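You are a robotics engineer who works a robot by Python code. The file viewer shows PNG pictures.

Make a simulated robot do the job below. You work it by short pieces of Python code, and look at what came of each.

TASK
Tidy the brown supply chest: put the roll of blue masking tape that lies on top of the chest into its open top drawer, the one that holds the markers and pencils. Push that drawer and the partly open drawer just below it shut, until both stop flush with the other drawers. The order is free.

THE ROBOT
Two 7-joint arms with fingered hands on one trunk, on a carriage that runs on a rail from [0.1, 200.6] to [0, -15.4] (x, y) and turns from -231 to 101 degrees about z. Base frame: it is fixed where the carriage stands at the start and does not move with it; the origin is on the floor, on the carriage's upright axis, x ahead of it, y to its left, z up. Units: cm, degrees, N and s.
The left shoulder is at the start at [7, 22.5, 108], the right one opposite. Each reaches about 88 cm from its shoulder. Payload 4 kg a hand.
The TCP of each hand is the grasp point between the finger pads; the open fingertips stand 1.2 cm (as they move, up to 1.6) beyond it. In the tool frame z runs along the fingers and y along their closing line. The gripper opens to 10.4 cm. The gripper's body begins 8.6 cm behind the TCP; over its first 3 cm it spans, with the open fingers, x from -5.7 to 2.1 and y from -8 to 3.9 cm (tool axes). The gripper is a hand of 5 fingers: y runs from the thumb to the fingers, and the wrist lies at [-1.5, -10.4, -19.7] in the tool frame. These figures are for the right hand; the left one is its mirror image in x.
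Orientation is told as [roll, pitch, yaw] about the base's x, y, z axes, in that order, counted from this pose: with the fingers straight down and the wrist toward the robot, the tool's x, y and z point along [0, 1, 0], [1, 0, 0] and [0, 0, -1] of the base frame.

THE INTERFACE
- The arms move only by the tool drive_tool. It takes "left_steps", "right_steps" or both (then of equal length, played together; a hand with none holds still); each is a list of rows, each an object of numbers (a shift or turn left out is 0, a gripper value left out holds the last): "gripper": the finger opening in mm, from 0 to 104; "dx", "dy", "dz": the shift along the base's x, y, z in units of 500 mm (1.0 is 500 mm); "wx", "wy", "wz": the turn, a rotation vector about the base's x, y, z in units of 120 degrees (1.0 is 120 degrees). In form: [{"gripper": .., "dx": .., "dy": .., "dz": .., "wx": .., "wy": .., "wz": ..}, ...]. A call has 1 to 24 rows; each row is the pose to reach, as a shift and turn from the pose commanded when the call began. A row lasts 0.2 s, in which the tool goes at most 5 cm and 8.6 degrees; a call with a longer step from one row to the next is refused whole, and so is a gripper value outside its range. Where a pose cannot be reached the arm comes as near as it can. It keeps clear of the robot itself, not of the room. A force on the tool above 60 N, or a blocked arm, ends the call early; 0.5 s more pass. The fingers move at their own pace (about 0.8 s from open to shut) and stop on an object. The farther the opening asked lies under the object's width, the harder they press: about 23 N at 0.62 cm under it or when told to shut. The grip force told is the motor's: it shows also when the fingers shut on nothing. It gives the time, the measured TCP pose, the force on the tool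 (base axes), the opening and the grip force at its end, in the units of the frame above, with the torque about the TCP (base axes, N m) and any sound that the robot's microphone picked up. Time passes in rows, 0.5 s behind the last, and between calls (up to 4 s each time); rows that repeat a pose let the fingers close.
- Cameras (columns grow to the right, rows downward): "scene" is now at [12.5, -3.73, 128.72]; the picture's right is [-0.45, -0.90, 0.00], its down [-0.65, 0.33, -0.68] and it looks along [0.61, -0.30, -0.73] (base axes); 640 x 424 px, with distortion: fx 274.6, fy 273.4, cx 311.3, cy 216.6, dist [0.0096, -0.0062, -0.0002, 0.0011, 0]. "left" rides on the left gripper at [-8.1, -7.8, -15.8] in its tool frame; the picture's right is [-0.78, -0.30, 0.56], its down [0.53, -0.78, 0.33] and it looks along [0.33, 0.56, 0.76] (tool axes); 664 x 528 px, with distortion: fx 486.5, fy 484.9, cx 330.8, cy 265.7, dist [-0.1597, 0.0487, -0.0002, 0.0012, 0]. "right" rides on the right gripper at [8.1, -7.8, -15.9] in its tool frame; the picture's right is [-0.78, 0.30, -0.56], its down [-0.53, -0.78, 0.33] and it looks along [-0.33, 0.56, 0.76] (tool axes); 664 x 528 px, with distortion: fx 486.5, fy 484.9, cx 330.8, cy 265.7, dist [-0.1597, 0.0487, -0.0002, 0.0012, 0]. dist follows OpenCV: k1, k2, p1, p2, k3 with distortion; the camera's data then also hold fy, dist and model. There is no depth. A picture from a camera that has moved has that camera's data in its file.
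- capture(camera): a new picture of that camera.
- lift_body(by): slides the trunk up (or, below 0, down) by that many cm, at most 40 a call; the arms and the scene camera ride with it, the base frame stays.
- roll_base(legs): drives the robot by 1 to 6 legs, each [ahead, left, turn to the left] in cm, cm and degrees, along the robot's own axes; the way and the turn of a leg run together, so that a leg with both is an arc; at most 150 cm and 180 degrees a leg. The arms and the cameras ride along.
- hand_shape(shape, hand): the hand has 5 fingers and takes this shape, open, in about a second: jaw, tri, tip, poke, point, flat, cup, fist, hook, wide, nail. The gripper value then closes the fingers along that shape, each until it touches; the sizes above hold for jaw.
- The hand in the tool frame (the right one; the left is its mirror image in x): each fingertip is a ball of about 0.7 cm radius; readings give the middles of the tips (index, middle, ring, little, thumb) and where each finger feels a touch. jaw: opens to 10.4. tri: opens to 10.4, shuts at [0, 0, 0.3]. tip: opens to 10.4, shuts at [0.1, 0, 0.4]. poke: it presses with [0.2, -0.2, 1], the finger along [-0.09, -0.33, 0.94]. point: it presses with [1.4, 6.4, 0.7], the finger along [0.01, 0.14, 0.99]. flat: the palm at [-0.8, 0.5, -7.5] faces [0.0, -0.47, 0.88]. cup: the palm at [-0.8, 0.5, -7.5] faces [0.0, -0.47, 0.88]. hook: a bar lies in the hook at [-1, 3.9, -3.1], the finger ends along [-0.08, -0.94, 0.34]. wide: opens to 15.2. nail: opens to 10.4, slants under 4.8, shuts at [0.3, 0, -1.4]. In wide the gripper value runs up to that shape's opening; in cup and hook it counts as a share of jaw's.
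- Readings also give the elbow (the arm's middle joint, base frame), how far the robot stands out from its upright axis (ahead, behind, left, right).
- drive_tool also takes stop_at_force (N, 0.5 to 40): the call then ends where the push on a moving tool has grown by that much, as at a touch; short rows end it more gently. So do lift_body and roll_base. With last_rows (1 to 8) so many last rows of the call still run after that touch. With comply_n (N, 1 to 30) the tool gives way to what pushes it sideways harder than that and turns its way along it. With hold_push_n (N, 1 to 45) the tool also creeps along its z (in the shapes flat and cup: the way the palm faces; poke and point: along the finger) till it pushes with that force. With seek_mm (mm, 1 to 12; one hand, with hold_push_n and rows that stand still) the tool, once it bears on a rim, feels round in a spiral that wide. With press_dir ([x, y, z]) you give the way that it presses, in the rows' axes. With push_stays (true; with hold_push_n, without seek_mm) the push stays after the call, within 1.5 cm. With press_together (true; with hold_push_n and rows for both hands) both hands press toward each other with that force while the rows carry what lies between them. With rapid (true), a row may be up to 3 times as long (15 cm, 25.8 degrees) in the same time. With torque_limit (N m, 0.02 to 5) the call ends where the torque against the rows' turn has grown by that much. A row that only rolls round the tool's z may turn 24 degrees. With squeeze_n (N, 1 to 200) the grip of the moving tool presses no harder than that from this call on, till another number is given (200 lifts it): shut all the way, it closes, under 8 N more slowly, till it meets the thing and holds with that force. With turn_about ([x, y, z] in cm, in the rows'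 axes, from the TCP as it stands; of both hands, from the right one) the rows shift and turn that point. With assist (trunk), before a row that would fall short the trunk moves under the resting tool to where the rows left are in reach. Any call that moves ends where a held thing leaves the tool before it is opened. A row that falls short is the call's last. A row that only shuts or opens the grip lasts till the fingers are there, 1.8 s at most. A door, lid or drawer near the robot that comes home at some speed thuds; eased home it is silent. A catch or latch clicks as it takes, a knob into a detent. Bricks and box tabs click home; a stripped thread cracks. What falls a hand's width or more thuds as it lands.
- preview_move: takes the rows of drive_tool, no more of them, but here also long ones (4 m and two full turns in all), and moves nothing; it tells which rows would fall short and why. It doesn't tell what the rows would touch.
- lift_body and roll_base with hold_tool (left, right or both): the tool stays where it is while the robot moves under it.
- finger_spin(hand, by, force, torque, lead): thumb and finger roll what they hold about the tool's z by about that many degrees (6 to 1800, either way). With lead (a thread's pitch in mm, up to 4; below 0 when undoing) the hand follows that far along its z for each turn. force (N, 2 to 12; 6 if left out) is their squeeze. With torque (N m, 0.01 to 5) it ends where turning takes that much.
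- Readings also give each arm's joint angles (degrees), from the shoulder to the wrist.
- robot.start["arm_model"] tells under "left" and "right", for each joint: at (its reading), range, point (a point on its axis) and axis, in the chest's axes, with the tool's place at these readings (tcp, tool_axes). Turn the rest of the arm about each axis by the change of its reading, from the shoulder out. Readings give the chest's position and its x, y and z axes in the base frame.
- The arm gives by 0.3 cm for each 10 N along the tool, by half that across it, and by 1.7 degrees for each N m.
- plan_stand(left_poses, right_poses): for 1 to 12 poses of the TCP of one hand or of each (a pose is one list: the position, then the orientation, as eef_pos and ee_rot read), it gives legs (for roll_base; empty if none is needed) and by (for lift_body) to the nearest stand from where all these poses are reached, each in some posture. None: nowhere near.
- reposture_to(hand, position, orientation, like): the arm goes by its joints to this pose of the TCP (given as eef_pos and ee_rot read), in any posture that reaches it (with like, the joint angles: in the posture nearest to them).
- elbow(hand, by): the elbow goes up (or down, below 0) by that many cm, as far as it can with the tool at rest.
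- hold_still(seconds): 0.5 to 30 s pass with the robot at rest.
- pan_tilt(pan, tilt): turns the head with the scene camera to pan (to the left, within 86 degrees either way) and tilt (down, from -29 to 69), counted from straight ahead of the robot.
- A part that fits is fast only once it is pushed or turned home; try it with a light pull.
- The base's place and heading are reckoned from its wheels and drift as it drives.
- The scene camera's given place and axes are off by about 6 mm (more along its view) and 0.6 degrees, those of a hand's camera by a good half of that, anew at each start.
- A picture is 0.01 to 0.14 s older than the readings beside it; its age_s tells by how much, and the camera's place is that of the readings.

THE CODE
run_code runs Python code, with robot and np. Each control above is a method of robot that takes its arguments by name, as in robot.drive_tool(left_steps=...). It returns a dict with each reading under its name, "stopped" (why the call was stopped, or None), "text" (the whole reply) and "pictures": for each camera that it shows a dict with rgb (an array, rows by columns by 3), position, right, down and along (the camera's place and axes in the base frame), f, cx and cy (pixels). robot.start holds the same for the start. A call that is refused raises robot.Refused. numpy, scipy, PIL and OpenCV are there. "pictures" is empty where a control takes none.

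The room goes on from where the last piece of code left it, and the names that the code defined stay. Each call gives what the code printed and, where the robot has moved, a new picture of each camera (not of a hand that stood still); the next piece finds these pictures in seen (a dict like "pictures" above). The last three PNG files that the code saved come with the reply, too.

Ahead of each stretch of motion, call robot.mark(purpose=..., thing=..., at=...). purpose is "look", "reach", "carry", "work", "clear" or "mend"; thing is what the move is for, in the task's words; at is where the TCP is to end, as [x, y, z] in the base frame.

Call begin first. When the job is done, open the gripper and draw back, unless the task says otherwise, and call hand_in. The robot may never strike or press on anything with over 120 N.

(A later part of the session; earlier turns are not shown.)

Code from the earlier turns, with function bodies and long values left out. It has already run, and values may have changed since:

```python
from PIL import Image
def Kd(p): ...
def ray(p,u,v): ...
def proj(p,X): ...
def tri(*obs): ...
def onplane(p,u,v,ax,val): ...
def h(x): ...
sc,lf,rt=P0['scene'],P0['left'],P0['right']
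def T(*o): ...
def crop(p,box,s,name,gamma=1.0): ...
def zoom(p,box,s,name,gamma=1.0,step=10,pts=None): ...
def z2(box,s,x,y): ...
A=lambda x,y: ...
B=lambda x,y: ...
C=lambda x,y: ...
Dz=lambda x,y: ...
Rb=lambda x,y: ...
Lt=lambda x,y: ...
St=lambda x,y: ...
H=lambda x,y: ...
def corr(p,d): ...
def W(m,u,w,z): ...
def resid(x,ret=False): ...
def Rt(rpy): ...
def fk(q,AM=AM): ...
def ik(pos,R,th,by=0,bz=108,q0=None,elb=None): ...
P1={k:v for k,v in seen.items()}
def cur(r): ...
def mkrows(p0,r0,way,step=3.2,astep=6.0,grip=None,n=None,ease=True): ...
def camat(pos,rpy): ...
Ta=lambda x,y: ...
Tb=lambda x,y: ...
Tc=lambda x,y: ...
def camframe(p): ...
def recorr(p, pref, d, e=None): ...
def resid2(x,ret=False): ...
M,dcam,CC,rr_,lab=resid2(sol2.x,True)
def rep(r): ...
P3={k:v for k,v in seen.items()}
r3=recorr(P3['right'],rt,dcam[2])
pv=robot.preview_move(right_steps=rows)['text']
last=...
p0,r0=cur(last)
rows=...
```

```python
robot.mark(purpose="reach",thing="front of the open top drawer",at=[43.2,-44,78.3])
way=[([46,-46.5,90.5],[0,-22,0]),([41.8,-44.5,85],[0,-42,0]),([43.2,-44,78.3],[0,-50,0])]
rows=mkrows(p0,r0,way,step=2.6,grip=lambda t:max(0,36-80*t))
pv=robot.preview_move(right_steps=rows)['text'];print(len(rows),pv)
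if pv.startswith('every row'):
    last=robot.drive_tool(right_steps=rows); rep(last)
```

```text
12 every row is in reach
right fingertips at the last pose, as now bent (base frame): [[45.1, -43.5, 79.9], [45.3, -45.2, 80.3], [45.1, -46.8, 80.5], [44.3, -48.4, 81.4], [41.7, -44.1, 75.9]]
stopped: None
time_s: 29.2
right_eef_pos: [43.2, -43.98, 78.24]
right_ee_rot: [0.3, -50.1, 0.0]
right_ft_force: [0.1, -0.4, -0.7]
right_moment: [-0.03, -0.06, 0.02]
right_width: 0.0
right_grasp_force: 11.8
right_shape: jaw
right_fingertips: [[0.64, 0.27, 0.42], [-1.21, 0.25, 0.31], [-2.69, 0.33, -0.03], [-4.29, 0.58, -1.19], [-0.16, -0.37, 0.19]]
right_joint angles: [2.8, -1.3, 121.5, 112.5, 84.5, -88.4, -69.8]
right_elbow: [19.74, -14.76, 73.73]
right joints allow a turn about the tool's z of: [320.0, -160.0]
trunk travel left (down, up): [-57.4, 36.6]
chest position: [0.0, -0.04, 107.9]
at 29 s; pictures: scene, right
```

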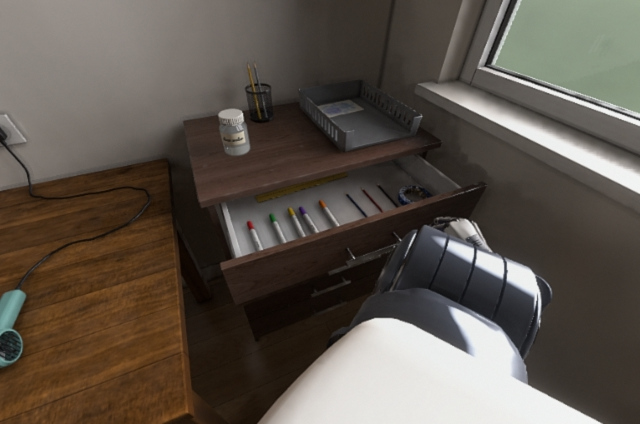

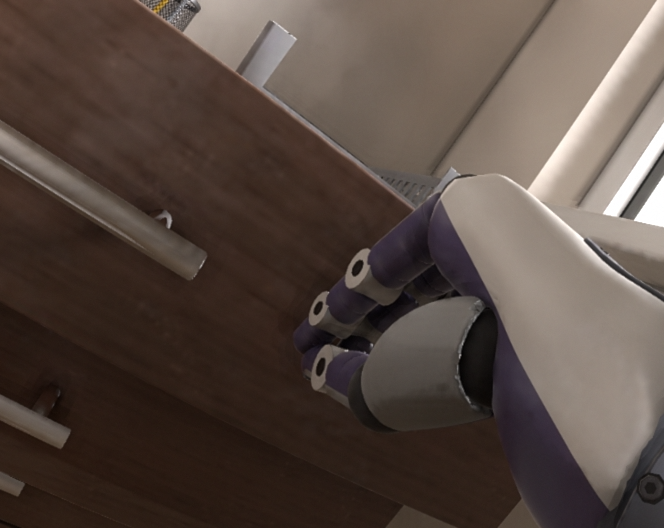

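```python
P5={k:v for k,v in seen.items()}
robot.mark(purpose="work",thing="push the top drawer shut",at=[65.4,-44,78.3])
xs=np.cumsum([0.6,0.7,0.7,0.8,1.0]+[1.2]*11+[1.0,0.7,0.4])
last=robot.drive_tool(right_steps=[dict(dx=float(x/50)) for x in xs]); rep(last)
```

```text
stopped: None
time_s: 33.4
right_eef_pos: [61.85, -44.05, 78.31]
right_ee_rot: [0.2, -50.0, 0.0]
right_ft_force: [-2.9, 0.6, -0.8]
right_moment: [-0.01, -0.05, 0.0]
right_width: 0.0
right_grasp_force: 12.0
right_shape: jaw
right_fingertips: [[0.64, 0.27, 0.42], [-1.13, -0.09, 0.27], [-2.69, 0.33, -0.03], [-4.29, 0.58, -1.19], [-0.16, -0.37, 0.19]]
right_touch: [-, [-1.1, 2.04, -0.09], -, -, -]
right_joint angles: [15.1, 10.0, 101.6, 100.3, 64.3, -73.6, -72.0]
right_elbow: [29.93, -16.1, 76.01]
right joints allow a turn about the tool's z of: [330.0, -190.0]
trunk travel left (down, up): [-57.4, 36.6]
chest position: [-0.05, -0.06, 107.91]
at 33 s; pictures: scene, right
```

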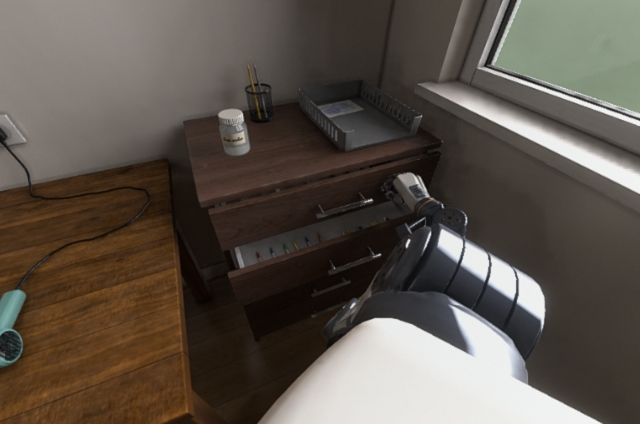

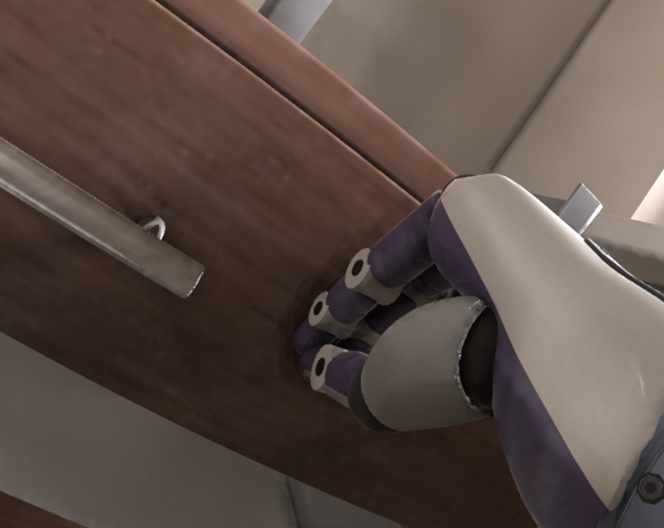

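```python
P6={k:v for k,v in seen.items()}
xs=np.cumsum([0.5]*4+[0.3]*11)
last=robot.drive_tool(right_steps=[dict(dx=float(x/50)) for x in xs],stop_at_force=12); rep(last)
```

```text
stopped: stopped in row 12 (right hand): the force on the tool changed by as much as was asked; the commanded pose now lies on the row's line, as far along as the tool got
time_s: 36.3
right_eef_pos: [65.45, -44.12, 78.18]
right_ee_rot: [0.3, -50.0, -0.1]
right_ft_force: [-5.0, -0.5, 1.2]
right_moment: [0.0, -0.05, -0.02]
right_width: 0.0
right_grasp_force: 12.2
right_shape: jaw
right_fingertips: [[0.61, 0.15, 0.42], [-1.14, -0.09, 0.31], [-2.69, 0.33, -0.03], [-4.29, 0.58, -1.19], [-0.16, -0.37, 0.19]]
right_touch: [-, [-1.07, 1.95, -0.01], -, -, -]
right_joint angles: [17.5, 12.5, 98.6, 95.7, 61.6, -70.6, -73.3]
right_elbow: [31.73, -16.7, 76.57]
right joints allow a turn about the tool's z of: [140.0, -190.0]
trunk travel left (down, up): [-57.5, 36.5]
chest position: [-0.02, -0.1, 108.0]
heard: click
stopped in row 12 (right hand): the force on the tool changed by as much as was asked; the commanded pose now lies on the row's line, as far along as the tool got
at 36 s; pictures: scene, right
```

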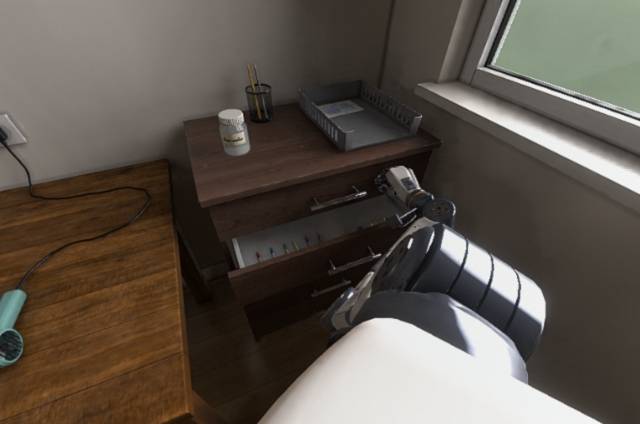

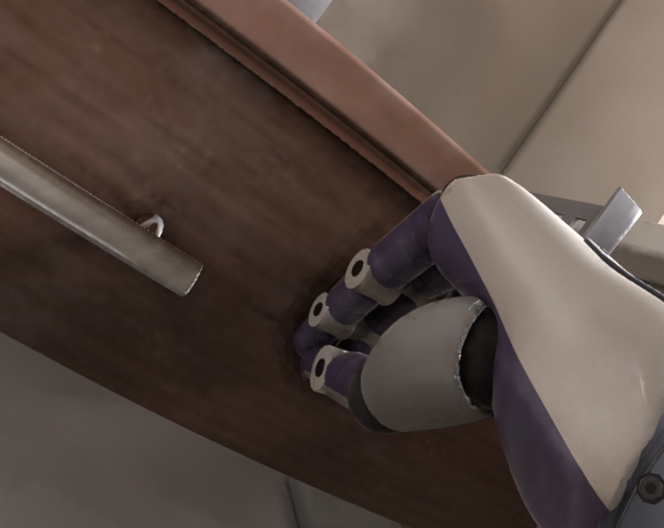

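```python
P7={k:v for k,v in seen.items()}
zoom(P7['scene'],(190,150,460,350),5,'a.png',0.5,step=20)
p0,r0=cur(last)
way=[([58,-44.1,78.2],[0,-50,0]),([51.8,-44.1,76],[0,-50,0]),([50.3,-44.1,70],[0,-50,0]),([51.2,-44.1,64.5],[0,-50,0])]
rows=mkrows(p0,r0,way,step=2.6)
print(len(rows),robot.preview_move(right_steps=rows)['text'])
r5=recorr(P5['right'],rt,dcam[2])
print('handle 2 right end',tri((r5,65,438),(CC['s'],*B(1086,165))))
```

```text
12 every row is in reach
right fingertips at the last pose, as now bent (base frame): [[51.9, -43.5, 64.4], [51.6, -45.2, 64.2], [51.7, -46.8, 64.7], [50.9, -48.4, 65.7], [51.4, -44.2, 64.1]]
handle 2 right end (array([ 50.26, -37.7 ,  64.57]), [0.02, 0.02])
at 36 s; pictures: scene, a.png
```

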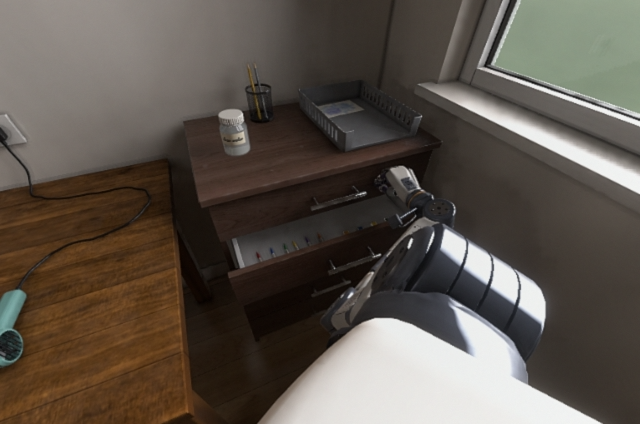

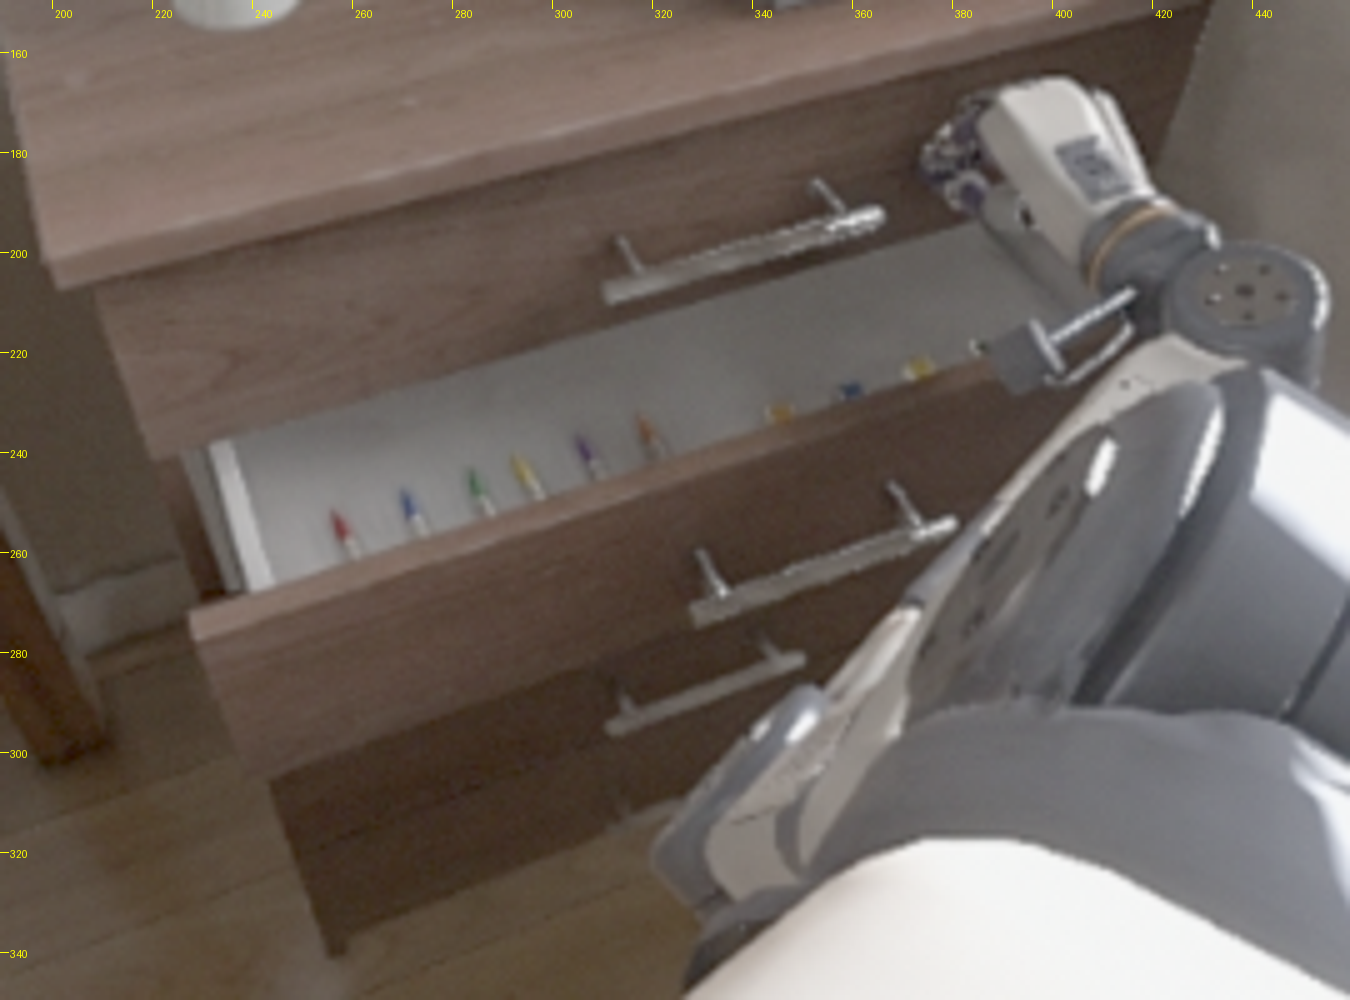

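```python
robot.mark(purpose="reach",thing="front of the partly open second drawer",at=[51.0,-44.1,64.5])
way=[([58,-44.1,78.2],[0,-50,0]),([51.3,-44.1,76],[0,-50,0]),([49.9,-44.1,70],[0,-50,0]),([51.0,-44.1,64.5],[0,-50,0])]
rows=mkrows(p0,r0,way,step=2.6)
last=robot.drive_tool(right_steps=rows); rep(last)
```

```text
stopped: None
time_s: 39.3
right_eef_pos: [51.43, -44.13, 64.58]
right_ee_rot: [-0.4, -50.0, 0.4]
right_ft_force: [-1.0, 0.8, -0.7]
right_moment: [0.01, 0.01, 0.02]
right_width: 0.0
right_grasp_force: 11.9
right_shape: jaw
right_fingertips: [[0.72, 0.28, 0.42], [-1.13, 0.09, 0.31], [-2.69, 0.33, -0.03], [-4.29, 0.58, -1.19], [-0.1, -0.32, 0.16]]
right_joint angles: [7.6, 1.6, 114.6, 86.2, 80.4, -78.9, -95.1]
right_elbow: [23.32, -14.38, 74.15]
right joints allow a turn about the tool's z of: [350.0, -230.0]
trunk travel left (down, up): [-57.5, 36.5]
chest position: [-0.04, 0.02, 107.94]
at 39 s; pictures: scene, right
```

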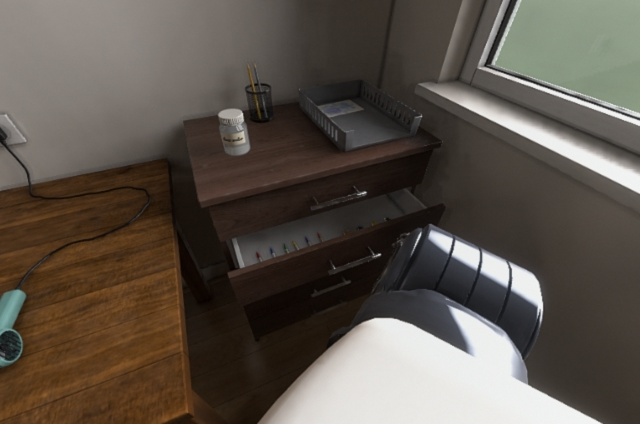

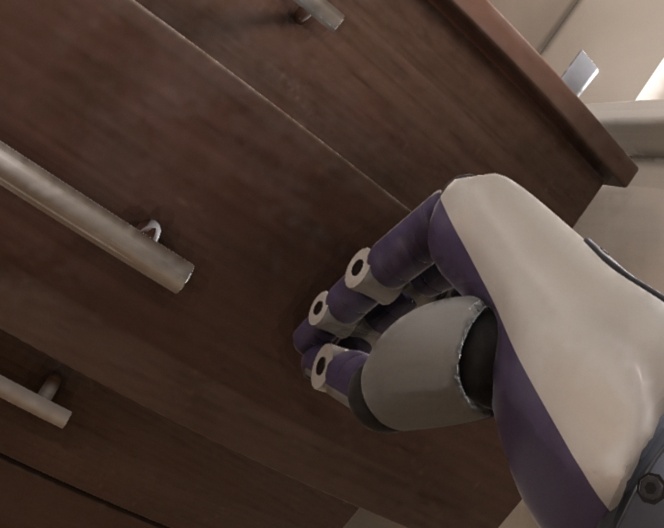

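```python
P8={k:v for k,v in seen.items()}
robot.mark(purpose="work",thing="push the second drawer shut",at=[65.45,-44.1,64.5])
xs=np.cumsum([0.6,0.7,0.8,1.0]+[1.2]*5+[1.0,0.6])
last=robot.drive_tool(right_steps=[dict(dx=float(x/50)) for x in xs]); rep(last)
if last['stopped'] is None and abs(last['right_ft_force'][0])<8:
    xs=np.cumsum([0.5]*4+[0.3]*10)
    last=robot.drive_tool(right_steps=[dict(dx=float(x/50)) for x in xs],stop_at_force=12); rep(last)
```

```text
stopped: None
time_s: 41.9
right_eef_pos: [61.51, -44.09, 64.46]
right_ee_rot: [-0.5, -50.0, 0.5]
right_ft_force: [-10.0, 2.9, 1.7]
right_moment: [-0.01, -0.09, -0.01]
right_width: 0.0
right_grasp_force: 12.1
right_shape: jaw
right_fingertips: [[0.54, 0.18, 0.42], [-1.08, -0.05, 0.19], [-2.69, 0.33, -0.03], [-4.29, 0.58, -1.19], [-0.08, -0.53, 0.21]]
right_touch: [-, [-1.11, 1.89, -0.07], -, -, -]
right_joint angles: [13.8, 9.1, 107.5, 77.2, 73.5, -70.5, -97.7]
right_elbow: [28.71, -16.07, 75.67]
right joints allow a turn about the tool's z of: [170.0, -340.0]
trunk travel left (down, up): [-57.5, 36.5]
chest position: [-0.18, -0.01, 107.93]
at 42 s; pictures: scene, right
```

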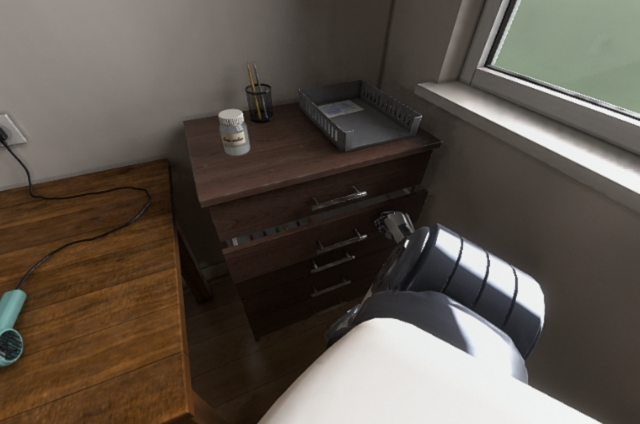

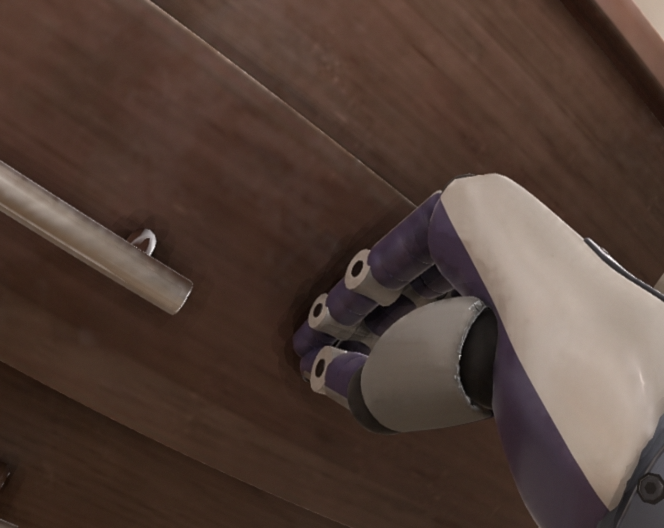

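```python
xs=np.cumsum([0.5]*4+[0.3]*11)
last=robot.drive_tool(right_steps=[dict(dx=float(x/50)) for x in xs],stop_at_force=12); rep(last)
```

```text
stopped: stopped in row 15 (right hand): the force on the tool changed by as much as was asked; the commanded pose now lies on the row's line, as far along as the tool got
time_s: 45.3
right_eef_pos: [65.53, -44.12, 64.58]
right_ee_rot: [-0.4, -50.0, 0.4]
right_ft_force: [-8.2, 1.6, -0.5]
right_moment: [-0.02, -0.07, -0.01]
right_width: 0.0
right_grasp_force: 11.8
right_shape: jaw
right_fingertips: [[0.63, 0.12, 0.28], [-1.08, -0.23, 0.31], [-2.69, 0.33, -0.03], [-4.29, 0.58, -1.19], [-0.08, -0.53, 0.21]]
right_touch: [-, [-0.94, 1.74, -0.06], -, -, -]
right_joint angles: [16.6, 12.7, 105.5, 71.9, 71.2, -67.3, -99.5]
right_elbow: [31.11, -17.12, 76.21]
right joints allow a turn about the tool's z of: [150.0, -340.0]
trunk travel left (down, up): [-57.4, 36.6]
chest position: [-0.2, -0.02, 107.95]
heard: click
stopped in row 15 (right hand): the force on the tool changed by as much as was asked; the commanded pose now lies on the row's line, as far along as the tool got
at 45 s; pictures: scene, right
```

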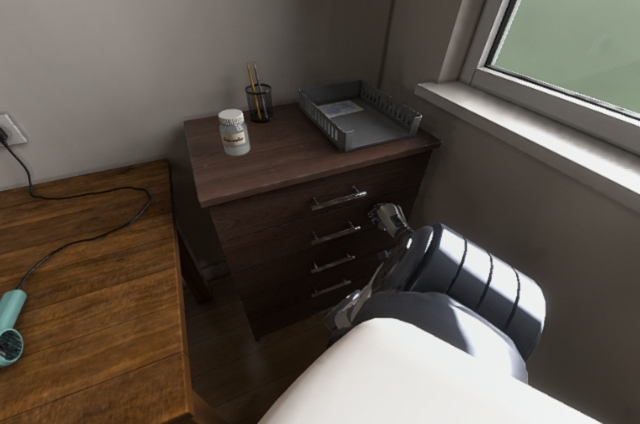

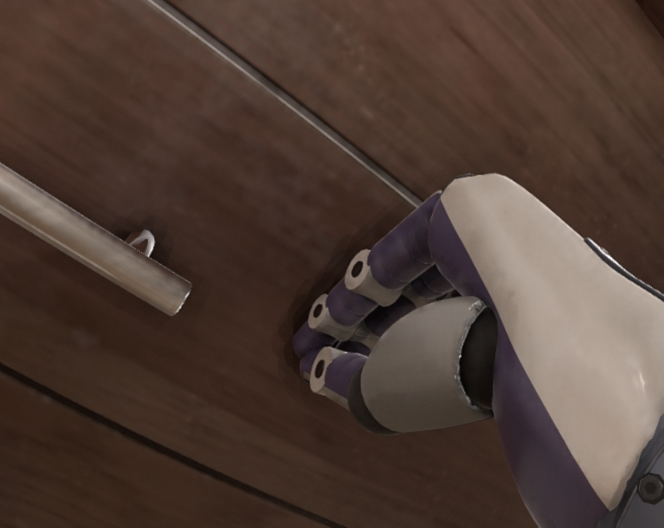

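```python
P9={k:v for k,v in seen.items()}
robot.mark(purpose="clear",thing="brown supply chest",at=[47,-44,70])
p0,r0=cur(last)
rows=mkrows(p0,r0,[([59,-44.1,65],[0,-50,0]),([47,-44,70],[0,-46,0])],step=2.6)
for rw in rows:
    rw['gripper']=float(np.interp(-rw['dx']*50,[4,16],[0,104]))
pv=robot.preview_move(right_steps=rows)['text'];print(len(rows),pv)
if pv.startswith('every row'):
    last=robot.drive_tool(right_steps=rows); rep(last)
```

```text
10 every row is in reach
right fingertips at the last pose, as now bent (base frame): [[47.5, -43.4, 69.8], [47.3, -45.1, 69.6], [47.5, -46.7, 70.1], [46.8, -48.3, 71.2], [47.0, -44.1, 69.4]]
stopped: None
time_s: 47.6
right_eef_pos: [47.32, -43.86, 70.02]
right_ee_rot: [-0.1, -46.2, 0.2]
right_ft_force: [-0.2, -0.7, 0.4]
right_moment: [0.02, -0.01, -0.01]
right_width: 9.49
right_grasp_force: 0.1
right_shape: jaw
right_fingertips: [[0.59, 5.83, 0.23], [-1.04, 5.89, 0.38], [-2.68, 5.95, 0.09], [-4.37, 5.38, -1.71], [-0.06, -5.85, 0.11]]
right_joint angles: [5.5, -1.6, 116.2, 101.4, 77.9, -82.9, -81.6]
right_elbow: [20.92, -13.9, 73.97]
right joints allow a turn about the tool's z of: [340.0, -180.0]
trunk travel left (down, up): [-57.4, 36.6]
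chest position: [-0.07, -0.05, 107.78]
at 48 s; pictures: scene, right
```

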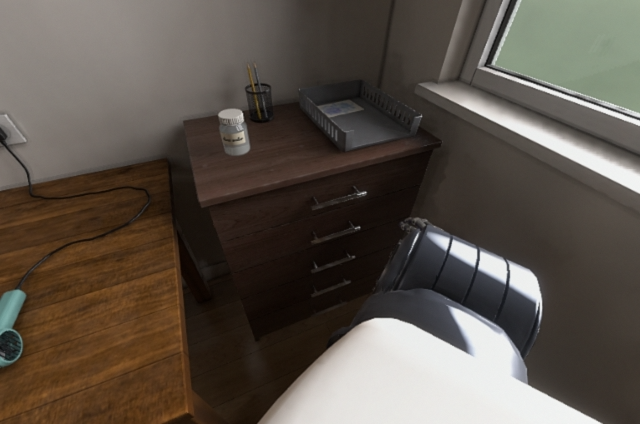

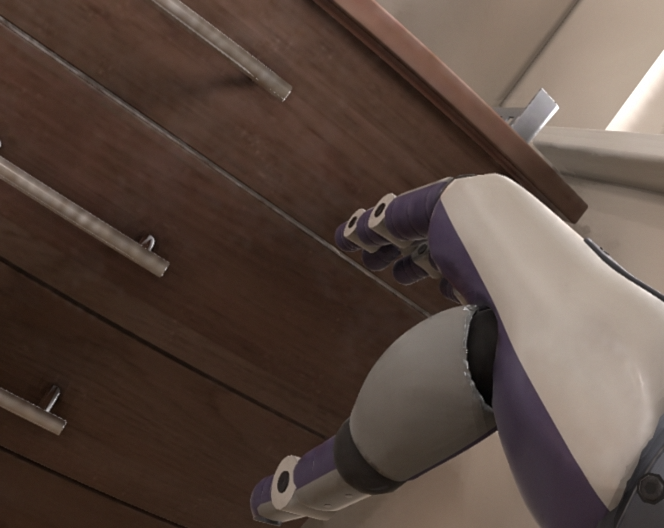

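```python
PF={k:v for k,v in seen.items()}
rf=recorr(PF['right'],rt,dcam[2]); sf=recorr(PF['scene'],sc,dcam[0])
zoom(PF['scene'],(190,150,460,350),5,'a.png',0.45,step=20)
zoom(PF['right'],(0,40,340,460),3,'b.png',0.7,step=20)
a=P1['scene']['rgb'][50:170,170:270];b=PF['scene']['rgb'][50:170,170:270]
a2=P3['scene']['rgb'][50:170,270:430];b2=PF['scene']['rgb'][50:170,270:430]
Image.fromarray(np.vstack([np.hstack([a,a2]),np.hstack([b,b2])])).resize((1040,960),Image.BICUBIC).save('c.png')
```

```text
at 48 s; pictures: a.png, b.png, c.png
```

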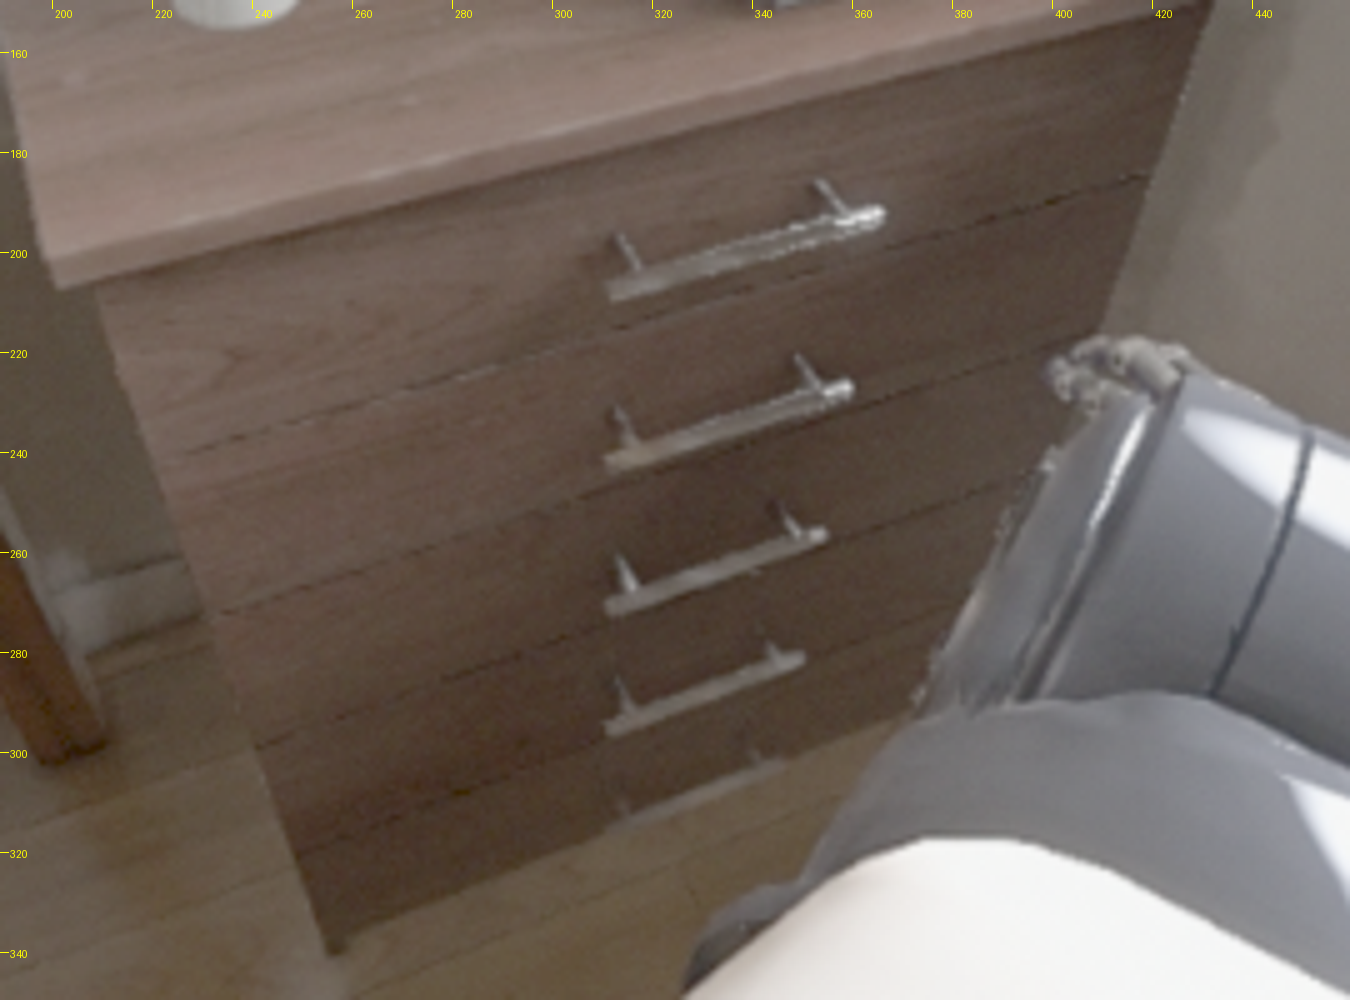

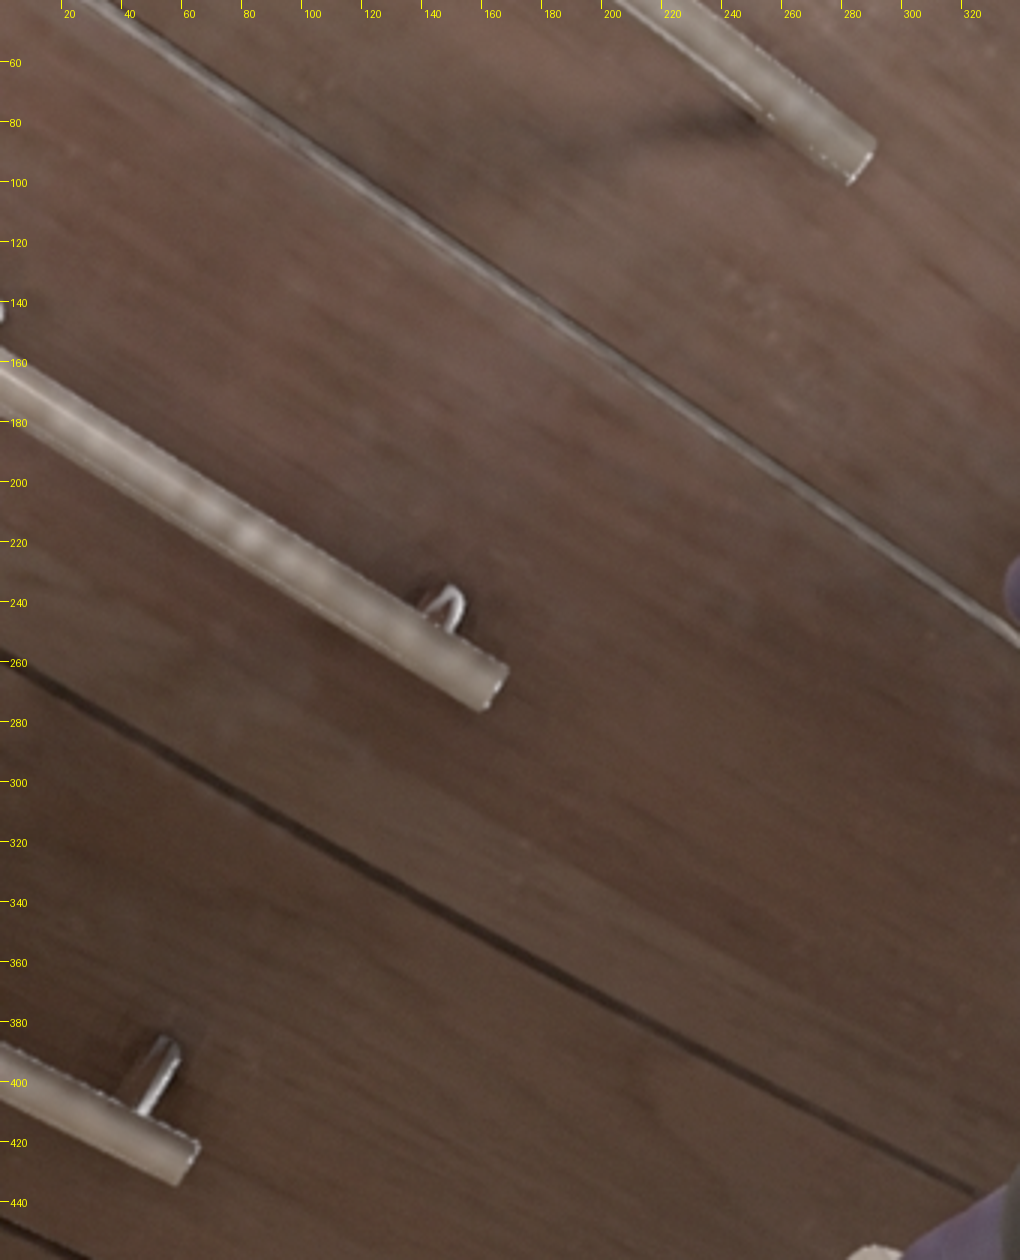

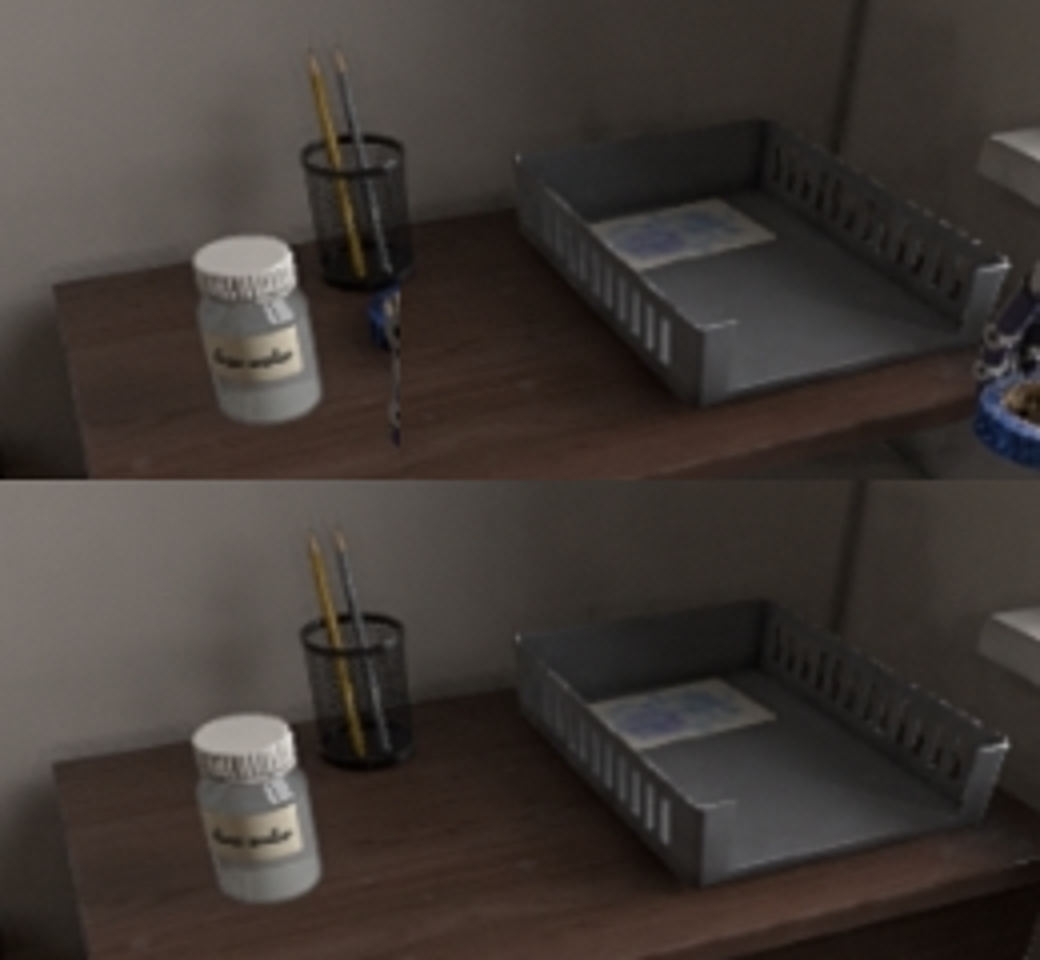

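```python
Fa=lambda x,y:z2((190,150),5,x,y);Fb=lambda x,y:z2((0,40),3,x,y)
for n,a,b in [('top',(885,213),(863,165)),('second',(853,386),(496,690)),('third',(828,533),(190,1165))]:
    print(n,tri((sf,*Fa(*a)),(rf,*Fb(*b))))
```

```text
top (array([ 62.64, -37.96,  78.6 ]), [0.23, 0.23])
second (array([ 62.57, -37.91,  64.33]), [0.17, 0.17])
third (array([ 62.27, -37.86,  49.36]), [0.08, 0.08])
at 48 s; pictures: none, as the robot has not moved
```

Request:
hand_in()

```text
Handed in.
```

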